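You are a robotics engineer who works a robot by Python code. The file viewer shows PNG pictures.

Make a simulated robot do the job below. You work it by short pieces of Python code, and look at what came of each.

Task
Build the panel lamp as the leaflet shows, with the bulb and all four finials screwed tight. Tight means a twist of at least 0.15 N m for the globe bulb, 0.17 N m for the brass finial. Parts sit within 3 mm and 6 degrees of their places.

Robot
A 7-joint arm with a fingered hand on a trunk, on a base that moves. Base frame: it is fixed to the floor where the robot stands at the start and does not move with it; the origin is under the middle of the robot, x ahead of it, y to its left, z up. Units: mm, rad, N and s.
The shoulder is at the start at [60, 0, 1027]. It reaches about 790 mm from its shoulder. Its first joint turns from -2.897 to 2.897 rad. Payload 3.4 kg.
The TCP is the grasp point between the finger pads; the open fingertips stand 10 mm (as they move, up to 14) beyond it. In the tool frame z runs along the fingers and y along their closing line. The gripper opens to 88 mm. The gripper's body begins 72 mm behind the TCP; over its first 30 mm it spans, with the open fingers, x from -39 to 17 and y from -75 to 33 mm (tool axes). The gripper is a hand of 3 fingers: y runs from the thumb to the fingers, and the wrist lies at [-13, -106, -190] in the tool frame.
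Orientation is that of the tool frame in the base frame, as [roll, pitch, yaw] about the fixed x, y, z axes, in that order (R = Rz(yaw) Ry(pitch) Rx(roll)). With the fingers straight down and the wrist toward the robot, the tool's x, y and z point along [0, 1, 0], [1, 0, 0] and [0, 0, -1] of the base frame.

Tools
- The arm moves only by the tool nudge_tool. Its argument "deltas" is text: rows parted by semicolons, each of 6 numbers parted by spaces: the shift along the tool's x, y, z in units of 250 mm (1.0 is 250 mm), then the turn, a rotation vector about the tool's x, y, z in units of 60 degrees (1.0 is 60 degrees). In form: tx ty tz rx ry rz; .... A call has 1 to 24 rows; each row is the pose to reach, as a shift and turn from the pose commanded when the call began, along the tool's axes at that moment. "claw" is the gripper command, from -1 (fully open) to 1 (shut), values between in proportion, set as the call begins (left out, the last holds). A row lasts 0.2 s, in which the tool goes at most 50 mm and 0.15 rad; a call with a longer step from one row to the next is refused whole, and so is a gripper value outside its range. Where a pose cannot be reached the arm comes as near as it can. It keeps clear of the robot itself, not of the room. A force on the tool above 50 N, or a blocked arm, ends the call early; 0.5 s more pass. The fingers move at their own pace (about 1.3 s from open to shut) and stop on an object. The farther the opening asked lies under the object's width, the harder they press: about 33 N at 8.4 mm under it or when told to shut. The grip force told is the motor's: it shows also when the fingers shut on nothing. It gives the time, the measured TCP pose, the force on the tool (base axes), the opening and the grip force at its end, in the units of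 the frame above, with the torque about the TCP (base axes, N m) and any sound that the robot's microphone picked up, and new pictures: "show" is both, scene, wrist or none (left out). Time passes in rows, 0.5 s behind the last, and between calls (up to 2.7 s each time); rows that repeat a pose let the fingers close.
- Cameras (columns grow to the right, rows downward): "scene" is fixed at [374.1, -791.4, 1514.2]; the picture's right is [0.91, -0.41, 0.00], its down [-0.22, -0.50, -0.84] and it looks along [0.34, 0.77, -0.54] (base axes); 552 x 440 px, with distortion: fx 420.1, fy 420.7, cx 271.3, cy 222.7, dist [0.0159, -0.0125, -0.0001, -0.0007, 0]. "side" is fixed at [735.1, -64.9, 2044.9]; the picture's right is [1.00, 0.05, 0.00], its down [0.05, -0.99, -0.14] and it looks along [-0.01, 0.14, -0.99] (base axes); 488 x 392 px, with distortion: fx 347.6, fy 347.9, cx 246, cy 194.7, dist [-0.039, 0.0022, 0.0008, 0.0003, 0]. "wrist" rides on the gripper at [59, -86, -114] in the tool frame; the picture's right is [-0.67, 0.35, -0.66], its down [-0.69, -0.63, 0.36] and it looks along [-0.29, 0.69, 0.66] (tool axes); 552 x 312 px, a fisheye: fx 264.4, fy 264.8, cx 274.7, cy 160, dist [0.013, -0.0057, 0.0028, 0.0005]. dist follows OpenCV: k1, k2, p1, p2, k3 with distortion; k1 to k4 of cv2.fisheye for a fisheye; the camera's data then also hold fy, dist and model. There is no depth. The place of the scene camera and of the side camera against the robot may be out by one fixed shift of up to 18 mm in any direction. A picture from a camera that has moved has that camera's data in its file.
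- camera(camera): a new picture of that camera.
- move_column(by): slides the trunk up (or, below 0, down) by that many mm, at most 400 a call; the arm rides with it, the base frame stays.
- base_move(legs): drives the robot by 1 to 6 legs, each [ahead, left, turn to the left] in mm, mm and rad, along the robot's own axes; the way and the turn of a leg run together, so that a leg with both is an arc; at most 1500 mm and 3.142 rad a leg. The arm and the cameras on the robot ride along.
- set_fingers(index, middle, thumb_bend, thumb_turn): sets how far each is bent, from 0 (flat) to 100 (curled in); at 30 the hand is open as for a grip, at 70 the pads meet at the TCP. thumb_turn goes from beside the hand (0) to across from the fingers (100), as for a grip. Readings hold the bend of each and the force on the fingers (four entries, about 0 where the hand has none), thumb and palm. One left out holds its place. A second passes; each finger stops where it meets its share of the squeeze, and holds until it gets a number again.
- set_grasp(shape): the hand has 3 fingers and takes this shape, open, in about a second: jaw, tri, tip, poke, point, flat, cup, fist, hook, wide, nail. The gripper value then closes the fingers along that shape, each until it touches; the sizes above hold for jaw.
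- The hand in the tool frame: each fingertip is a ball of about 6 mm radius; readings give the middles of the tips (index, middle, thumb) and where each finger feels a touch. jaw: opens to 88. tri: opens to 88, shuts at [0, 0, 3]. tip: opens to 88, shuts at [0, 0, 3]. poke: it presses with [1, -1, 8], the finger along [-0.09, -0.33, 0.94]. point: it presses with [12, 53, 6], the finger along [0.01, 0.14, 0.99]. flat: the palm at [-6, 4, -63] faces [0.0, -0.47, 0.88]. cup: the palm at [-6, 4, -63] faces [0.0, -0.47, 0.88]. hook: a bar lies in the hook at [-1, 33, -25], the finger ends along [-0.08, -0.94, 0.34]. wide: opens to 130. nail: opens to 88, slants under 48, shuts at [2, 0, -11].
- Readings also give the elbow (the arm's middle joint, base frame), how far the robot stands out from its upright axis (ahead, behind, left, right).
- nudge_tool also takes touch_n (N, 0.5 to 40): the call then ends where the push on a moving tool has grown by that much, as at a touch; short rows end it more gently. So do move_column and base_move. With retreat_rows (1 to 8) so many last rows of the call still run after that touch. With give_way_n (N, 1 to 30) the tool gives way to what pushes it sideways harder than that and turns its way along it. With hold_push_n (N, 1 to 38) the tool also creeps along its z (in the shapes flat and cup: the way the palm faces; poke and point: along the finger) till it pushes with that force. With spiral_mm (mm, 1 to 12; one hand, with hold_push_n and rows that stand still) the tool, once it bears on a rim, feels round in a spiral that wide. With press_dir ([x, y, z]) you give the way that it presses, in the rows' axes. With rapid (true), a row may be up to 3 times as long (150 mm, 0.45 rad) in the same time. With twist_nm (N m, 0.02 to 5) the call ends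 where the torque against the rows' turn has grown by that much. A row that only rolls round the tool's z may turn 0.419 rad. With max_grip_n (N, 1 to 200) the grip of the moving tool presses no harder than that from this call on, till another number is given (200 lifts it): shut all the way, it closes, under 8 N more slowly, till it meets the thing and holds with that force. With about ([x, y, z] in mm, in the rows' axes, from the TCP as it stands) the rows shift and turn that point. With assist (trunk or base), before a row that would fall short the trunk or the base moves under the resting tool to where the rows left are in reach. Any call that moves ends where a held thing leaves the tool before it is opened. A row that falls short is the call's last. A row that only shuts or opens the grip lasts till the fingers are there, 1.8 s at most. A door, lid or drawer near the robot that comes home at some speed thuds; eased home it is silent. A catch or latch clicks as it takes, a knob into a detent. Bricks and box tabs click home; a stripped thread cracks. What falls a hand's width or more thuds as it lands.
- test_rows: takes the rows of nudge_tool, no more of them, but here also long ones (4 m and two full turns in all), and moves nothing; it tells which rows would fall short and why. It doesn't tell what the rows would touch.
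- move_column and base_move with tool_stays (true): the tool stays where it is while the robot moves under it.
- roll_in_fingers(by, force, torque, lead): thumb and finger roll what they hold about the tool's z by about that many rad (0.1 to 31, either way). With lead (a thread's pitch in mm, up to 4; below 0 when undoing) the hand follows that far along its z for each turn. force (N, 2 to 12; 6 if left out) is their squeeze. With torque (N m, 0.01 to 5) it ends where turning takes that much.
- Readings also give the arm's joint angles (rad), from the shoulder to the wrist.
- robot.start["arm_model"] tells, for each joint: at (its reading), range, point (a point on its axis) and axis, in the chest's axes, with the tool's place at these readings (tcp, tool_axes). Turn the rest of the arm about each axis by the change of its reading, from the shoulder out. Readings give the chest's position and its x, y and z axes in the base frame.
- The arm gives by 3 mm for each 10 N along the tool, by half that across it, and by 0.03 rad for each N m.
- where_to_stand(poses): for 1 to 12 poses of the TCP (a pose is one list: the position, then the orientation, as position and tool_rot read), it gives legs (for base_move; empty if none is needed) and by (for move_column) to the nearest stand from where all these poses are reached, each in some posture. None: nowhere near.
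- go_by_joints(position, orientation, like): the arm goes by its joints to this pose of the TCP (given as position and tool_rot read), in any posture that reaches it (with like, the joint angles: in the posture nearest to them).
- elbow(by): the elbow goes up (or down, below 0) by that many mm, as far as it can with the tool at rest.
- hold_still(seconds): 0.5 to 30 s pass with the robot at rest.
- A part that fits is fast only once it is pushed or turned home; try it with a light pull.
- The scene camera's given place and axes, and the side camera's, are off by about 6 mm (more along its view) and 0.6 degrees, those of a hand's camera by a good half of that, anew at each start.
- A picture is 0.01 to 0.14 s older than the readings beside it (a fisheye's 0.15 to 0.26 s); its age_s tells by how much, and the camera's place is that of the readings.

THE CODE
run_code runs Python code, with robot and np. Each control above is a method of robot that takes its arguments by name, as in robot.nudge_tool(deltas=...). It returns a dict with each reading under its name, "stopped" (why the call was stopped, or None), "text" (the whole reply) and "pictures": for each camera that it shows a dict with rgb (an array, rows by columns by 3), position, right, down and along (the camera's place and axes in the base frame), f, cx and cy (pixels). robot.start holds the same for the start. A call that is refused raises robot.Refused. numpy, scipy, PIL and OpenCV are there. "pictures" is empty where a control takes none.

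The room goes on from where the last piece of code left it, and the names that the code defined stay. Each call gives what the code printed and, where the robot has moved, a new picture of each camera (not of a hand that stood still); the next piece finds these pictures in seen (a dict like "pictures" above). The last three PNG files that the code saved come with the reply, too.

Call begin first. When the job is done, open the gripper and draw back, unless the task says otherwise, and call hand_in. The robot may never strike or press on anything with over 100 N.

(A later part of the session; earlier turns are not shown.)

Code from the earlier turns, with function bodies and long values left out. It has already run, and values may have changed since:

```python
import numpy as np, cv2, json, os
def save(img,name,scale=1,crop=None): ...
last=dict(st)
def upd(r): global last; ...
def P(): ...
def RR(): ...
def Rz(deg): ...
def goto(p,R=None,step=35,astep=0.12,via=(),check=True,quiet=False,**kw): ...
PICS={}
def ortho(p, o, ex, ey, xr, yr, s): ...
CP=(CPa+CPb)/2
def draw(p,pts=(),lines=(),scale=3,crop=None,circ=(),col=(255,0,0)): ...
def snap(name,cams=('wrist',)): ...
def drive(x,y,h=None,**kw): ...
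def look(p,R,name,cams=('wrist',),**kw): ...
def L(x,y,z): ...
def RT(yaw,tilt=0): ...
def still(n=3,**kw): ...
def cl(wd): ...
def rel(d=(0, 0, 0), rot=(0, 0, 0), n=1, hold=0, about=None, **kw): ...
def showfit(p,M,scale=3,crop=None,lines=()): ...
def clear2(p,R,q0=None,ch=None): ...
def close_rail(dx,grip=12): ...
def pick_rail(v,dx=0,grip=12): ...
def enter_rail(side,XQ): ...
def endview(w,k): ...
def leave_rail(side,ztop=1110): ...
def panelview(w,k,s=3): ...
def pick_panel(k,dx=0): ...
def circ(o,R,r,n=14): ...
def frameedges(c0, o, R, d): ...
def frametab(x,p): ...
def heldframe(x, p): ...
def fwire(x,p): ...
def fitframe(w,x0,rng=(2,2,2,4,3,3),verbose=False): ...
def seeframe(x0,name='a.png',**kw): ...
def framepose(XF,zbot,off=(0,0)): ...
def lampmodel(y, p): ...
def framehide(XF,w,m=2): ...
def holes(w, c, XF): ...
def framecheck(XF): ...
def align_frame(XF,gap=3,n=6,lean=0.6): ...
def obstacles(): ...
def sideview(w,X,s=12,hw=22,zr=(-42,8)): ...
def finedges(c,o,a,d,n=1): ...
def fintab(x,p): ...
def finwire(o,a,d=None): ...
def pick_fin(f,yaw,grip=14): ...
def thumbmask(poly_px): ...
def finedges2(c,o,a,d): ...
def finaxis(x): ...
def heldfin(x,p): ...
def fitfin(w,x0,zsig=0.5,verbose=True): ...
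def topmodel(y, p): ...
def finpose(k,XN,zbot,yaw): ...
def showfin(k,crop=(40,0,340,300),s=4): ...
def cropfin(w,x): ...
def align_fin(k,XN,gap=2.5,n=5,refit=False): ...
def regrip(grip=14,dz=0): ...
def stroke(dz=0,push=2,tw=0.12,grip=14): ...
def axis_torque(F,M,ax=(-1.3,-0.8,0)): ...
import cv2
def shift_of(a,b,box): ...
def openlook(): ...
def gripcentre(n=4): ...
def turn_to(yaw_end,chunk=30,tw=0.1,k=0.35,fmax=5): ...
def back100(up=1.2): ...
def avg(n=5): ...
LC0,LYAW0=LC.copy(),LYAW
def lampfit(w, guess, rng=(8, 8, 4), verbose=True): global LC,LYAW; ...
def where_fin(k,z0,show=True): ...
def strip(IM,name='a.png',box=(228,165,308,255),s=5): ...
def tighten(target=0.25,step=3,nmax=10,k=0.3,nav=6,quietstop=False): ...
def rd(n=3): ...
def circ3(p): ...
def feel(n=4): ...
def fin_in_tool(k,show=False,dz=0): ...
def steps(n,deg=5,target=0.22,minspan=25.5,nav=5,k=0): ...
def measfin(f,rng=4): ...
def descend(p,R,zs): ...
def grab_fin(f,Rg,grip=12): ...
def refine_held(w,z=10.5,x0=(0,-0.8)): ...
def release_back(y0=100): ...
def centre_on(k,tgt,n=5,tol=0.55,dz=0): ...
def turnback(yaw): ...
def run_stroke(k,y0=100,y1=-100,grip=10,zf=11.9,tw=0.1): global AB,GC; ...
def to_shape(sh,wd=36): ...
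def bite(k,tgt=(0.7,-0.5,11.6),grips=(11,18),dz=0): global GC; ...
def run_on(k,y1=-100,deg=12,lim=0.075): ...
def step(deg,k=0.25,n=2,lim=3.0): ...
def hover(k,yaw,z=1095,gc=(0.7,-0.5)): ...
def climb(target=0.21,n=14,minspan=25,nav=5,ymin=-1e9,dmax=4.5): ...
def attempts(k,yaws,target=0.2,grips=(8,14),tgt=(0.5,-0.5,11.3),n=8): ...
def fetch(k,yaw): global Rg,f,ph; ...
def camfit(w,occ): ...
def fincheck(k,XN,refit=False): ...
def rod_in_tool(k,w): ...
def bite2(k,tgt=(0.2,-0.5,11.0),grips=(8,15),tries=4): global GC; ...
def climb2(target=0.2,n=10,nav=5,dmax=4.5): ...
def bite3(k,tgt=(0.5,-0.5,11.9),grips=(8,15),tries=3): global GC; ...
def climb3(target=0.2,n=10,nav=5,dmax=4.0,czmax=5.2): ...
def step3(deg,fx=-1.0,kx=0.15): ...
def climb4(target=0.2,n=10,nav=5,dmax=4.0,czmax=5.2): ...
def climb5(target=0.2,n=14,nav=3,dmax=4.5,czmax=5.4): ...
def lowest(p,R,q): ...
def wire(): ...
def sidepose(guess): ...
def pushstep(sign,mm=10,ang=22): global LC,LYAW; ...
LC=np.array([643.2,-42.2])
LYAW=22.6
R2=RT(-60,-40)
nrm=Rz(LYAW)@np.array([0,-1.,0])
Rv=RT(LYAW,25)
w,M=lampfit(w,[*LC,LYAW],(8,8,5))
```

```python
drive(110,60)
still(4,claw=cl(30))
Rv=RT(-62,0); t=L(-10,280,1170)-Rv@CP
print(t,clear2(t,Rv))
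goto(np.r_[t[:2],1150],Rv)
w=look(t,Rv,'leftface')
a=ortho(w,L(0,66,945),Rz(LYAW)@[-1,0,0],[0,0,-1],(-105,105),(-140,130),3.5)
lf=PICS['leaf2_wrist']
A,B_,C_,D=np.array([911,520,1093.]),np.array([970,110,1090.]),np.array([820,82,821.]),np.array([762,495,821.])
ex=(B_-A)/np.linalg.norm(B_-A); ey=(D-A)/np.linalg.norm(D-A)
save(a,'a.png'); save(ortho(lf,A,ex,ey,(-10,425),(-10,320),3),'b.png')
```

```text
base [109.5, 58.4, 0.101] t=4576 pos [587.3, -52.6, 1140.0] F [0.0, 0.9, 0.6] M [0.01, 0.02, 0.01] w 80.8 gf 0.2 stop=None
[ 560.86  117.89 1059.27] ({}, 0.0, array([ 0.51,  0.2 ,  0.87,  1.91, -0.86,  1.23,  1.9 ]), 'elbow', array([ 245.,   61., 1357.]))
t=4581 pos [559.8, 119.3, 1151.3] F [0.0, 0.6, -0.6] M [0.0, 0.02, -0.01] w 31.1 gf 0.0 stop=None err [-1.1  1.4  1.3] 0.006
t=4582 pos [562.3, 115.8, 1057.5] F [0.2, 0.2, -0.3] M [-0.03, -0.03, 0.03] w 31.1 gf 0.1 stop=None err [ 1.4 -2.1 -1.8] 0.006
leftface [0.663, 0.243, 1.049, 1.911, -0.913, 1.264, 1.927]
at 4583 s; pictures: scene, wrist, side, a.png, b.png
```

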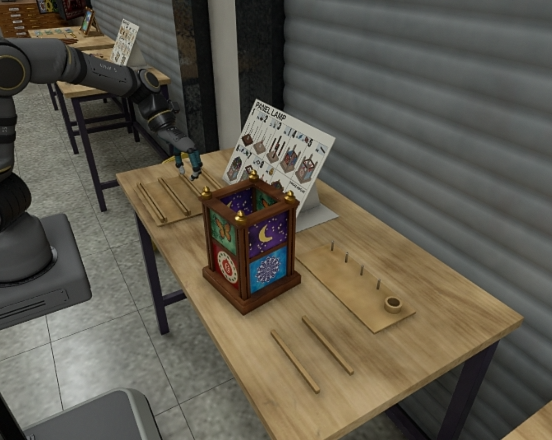

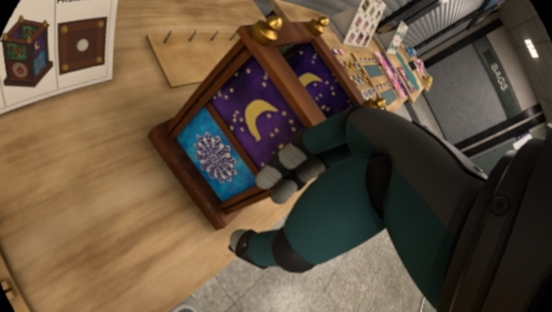

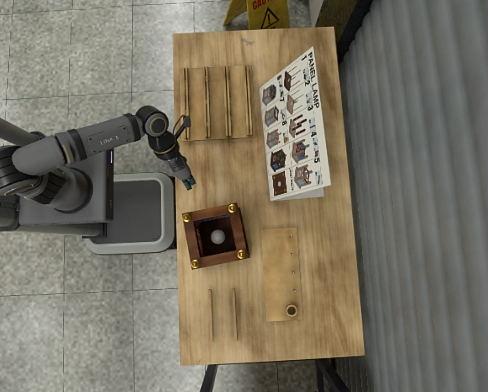

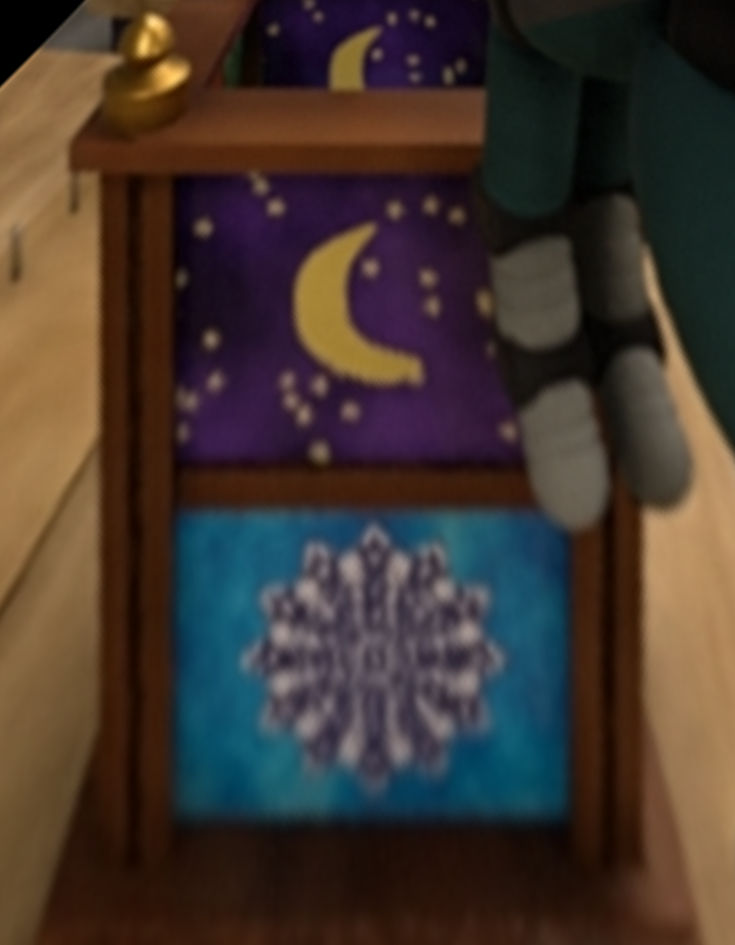

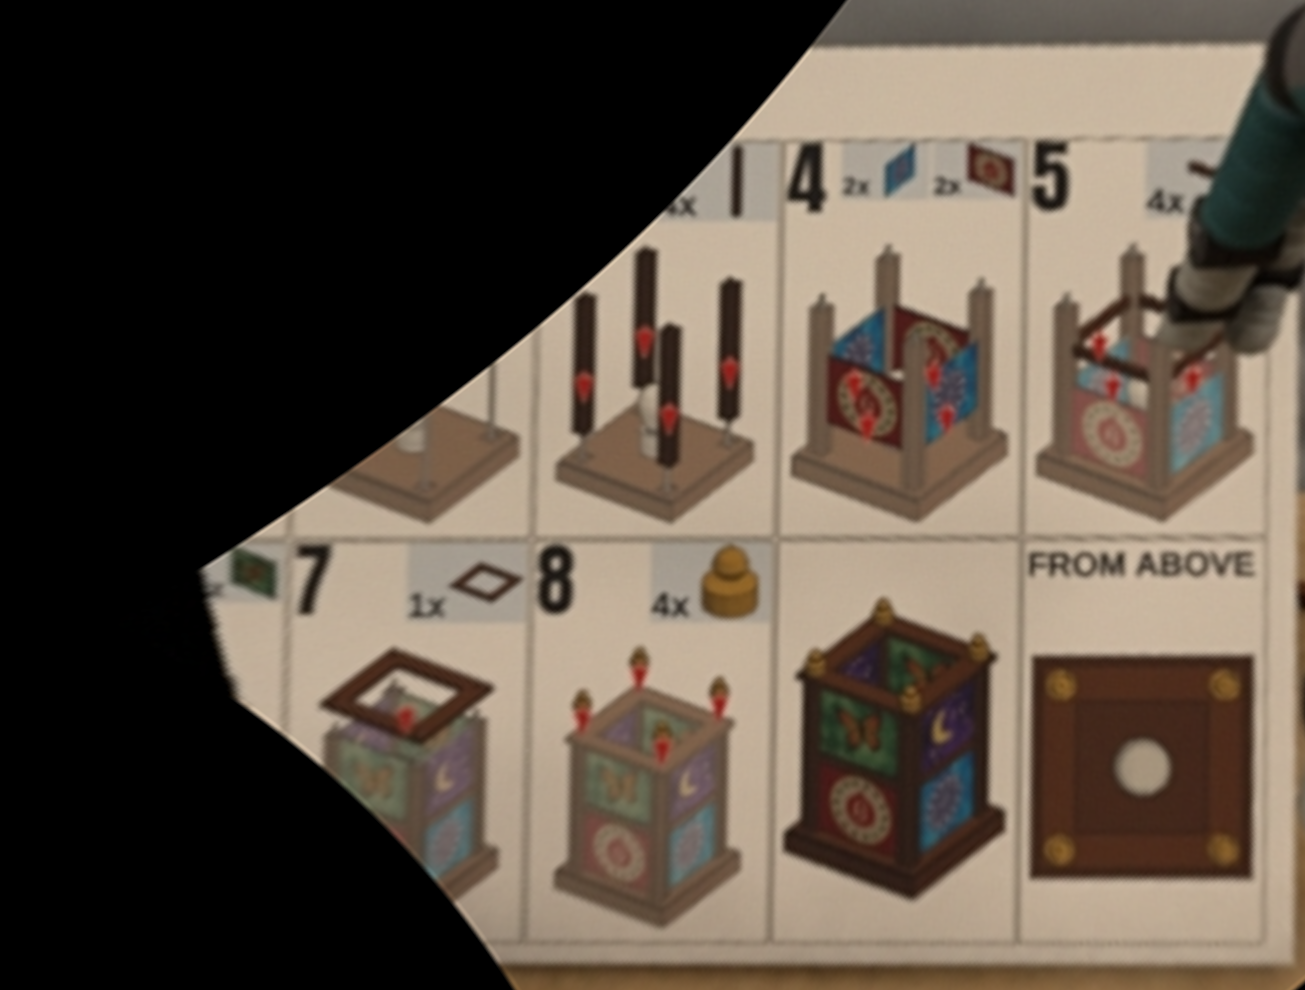

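```python
goto(np.r_[P()[:2],1170],RR())
still(6,claw=-1)
drive(-60,40)
r=upd(robot.hold_still(seconds=1.0)); print(P(),r['force'],r['grip_width'])
sd=robot.camera(camera='side')['pictures']['side']['rgb']; s0=robot.start['pictures']['side']['rgb']
sc=robot.camera(camera='scene')['pictures']['scene']['rgb']
save(cv2.resize(np.hstack([s0[20:375,160:375],sd[20:375,160:375]]),None,fx=3,fy=3,interpolation=cv2.INTER_CUBIC),'a.png')
save(cv2.resize(sc[150:330,180:330],None,fx=6,fy=6,interpolation=cv2.INTER_CUBIC),'b.png')
```

```text
t=4584 pos [561.2, 118.0, 1170.0] F [0.0, -0.6, 0.0] M [0.0, 0.02, 0.0] w 31.1 gf 0.1 stop=None err [-1.3  2.2  0. ] 0.003
base [-56.4, 41.9, 0.103] t=4592 pos [393.2, 99.6, 1170.5] F [0.5, 0.3, 0.5] M [-0.03, -0.04, -0.03] w 81.8 gf 0.1 stop=None
[ 393.3   99.7 1170.9] [-0.9, 0.0, -0.9] 81.8
at 4594 s; pictures: scene, wrist, side, a.png, b.png
```

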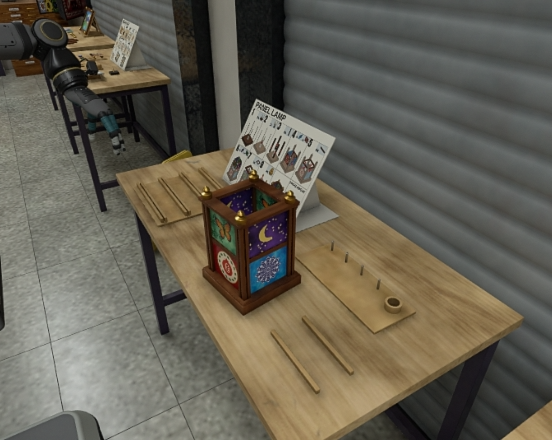

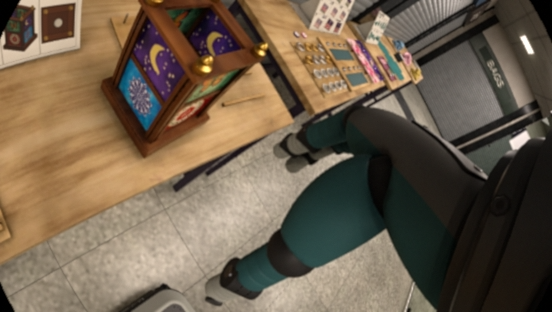

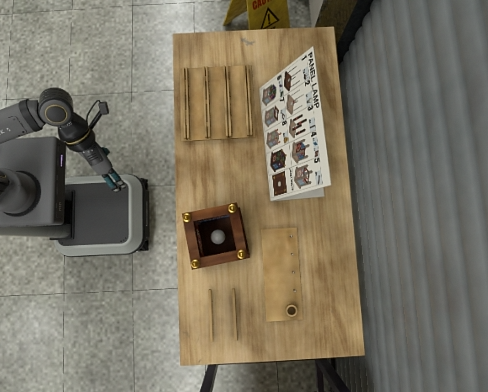

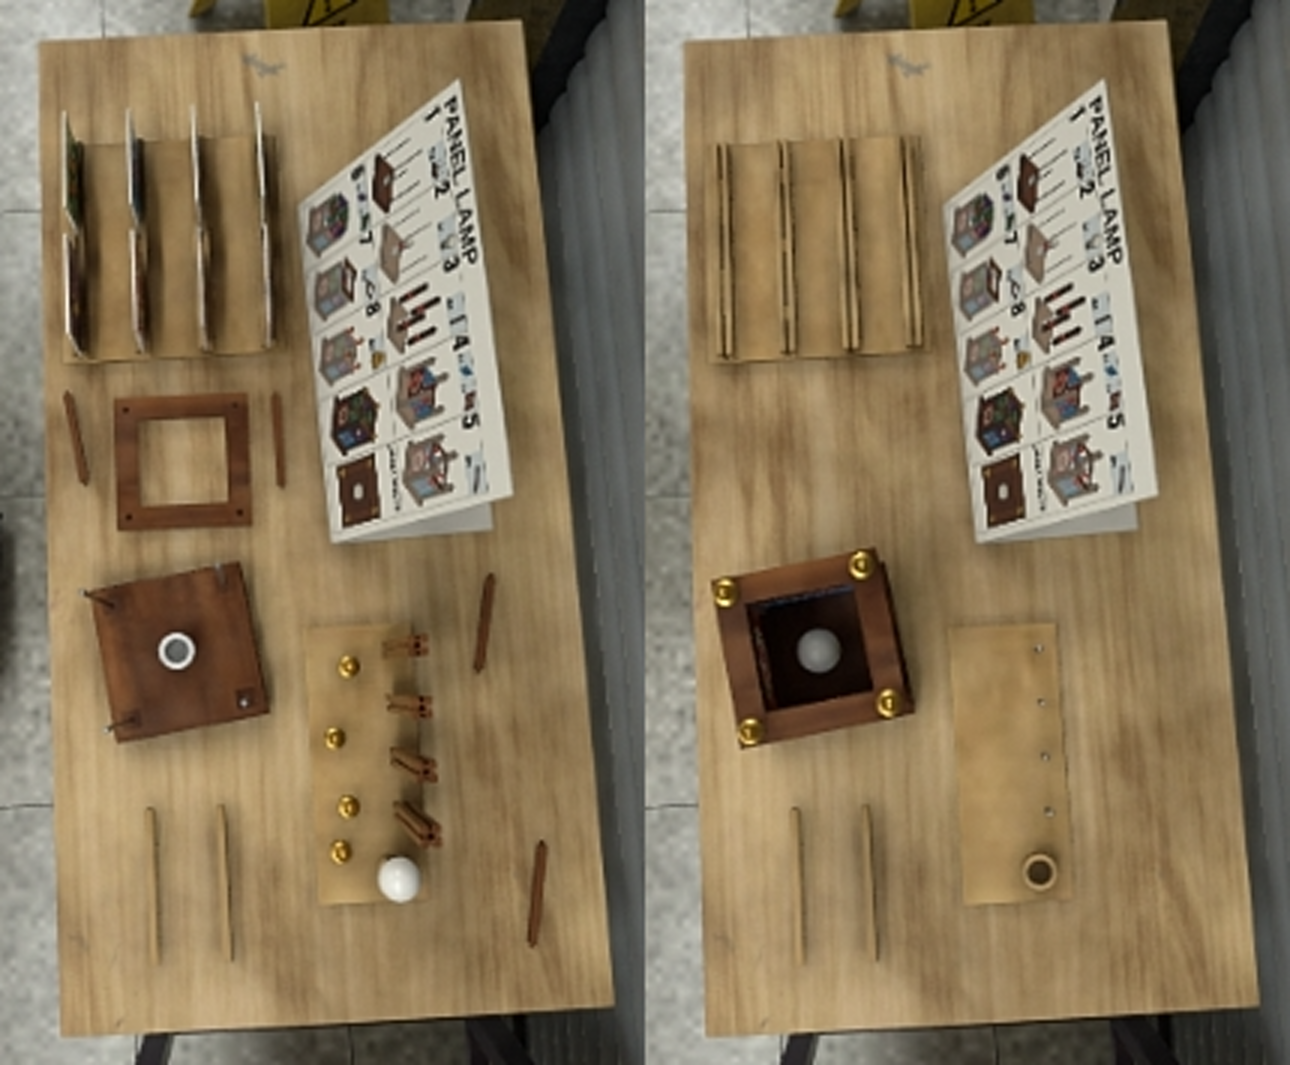

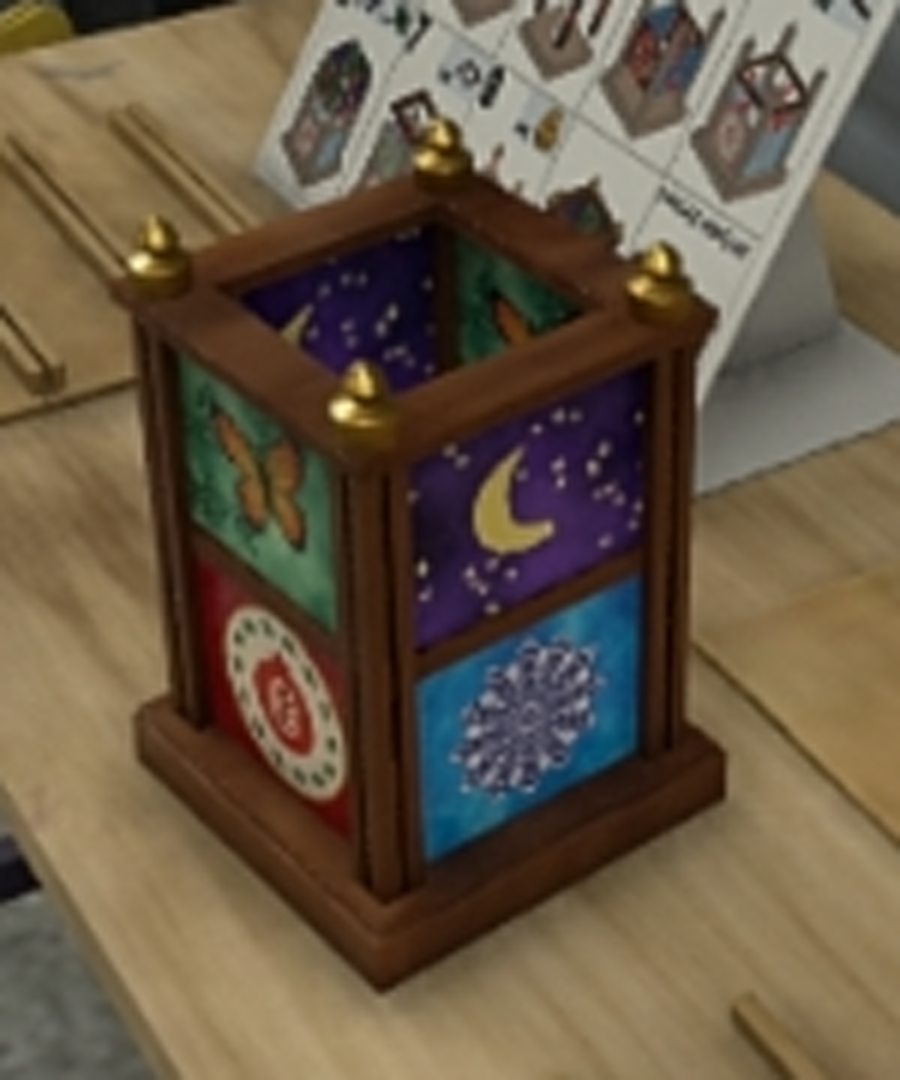

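Request:
hand_in()

```text
Handed in.
```

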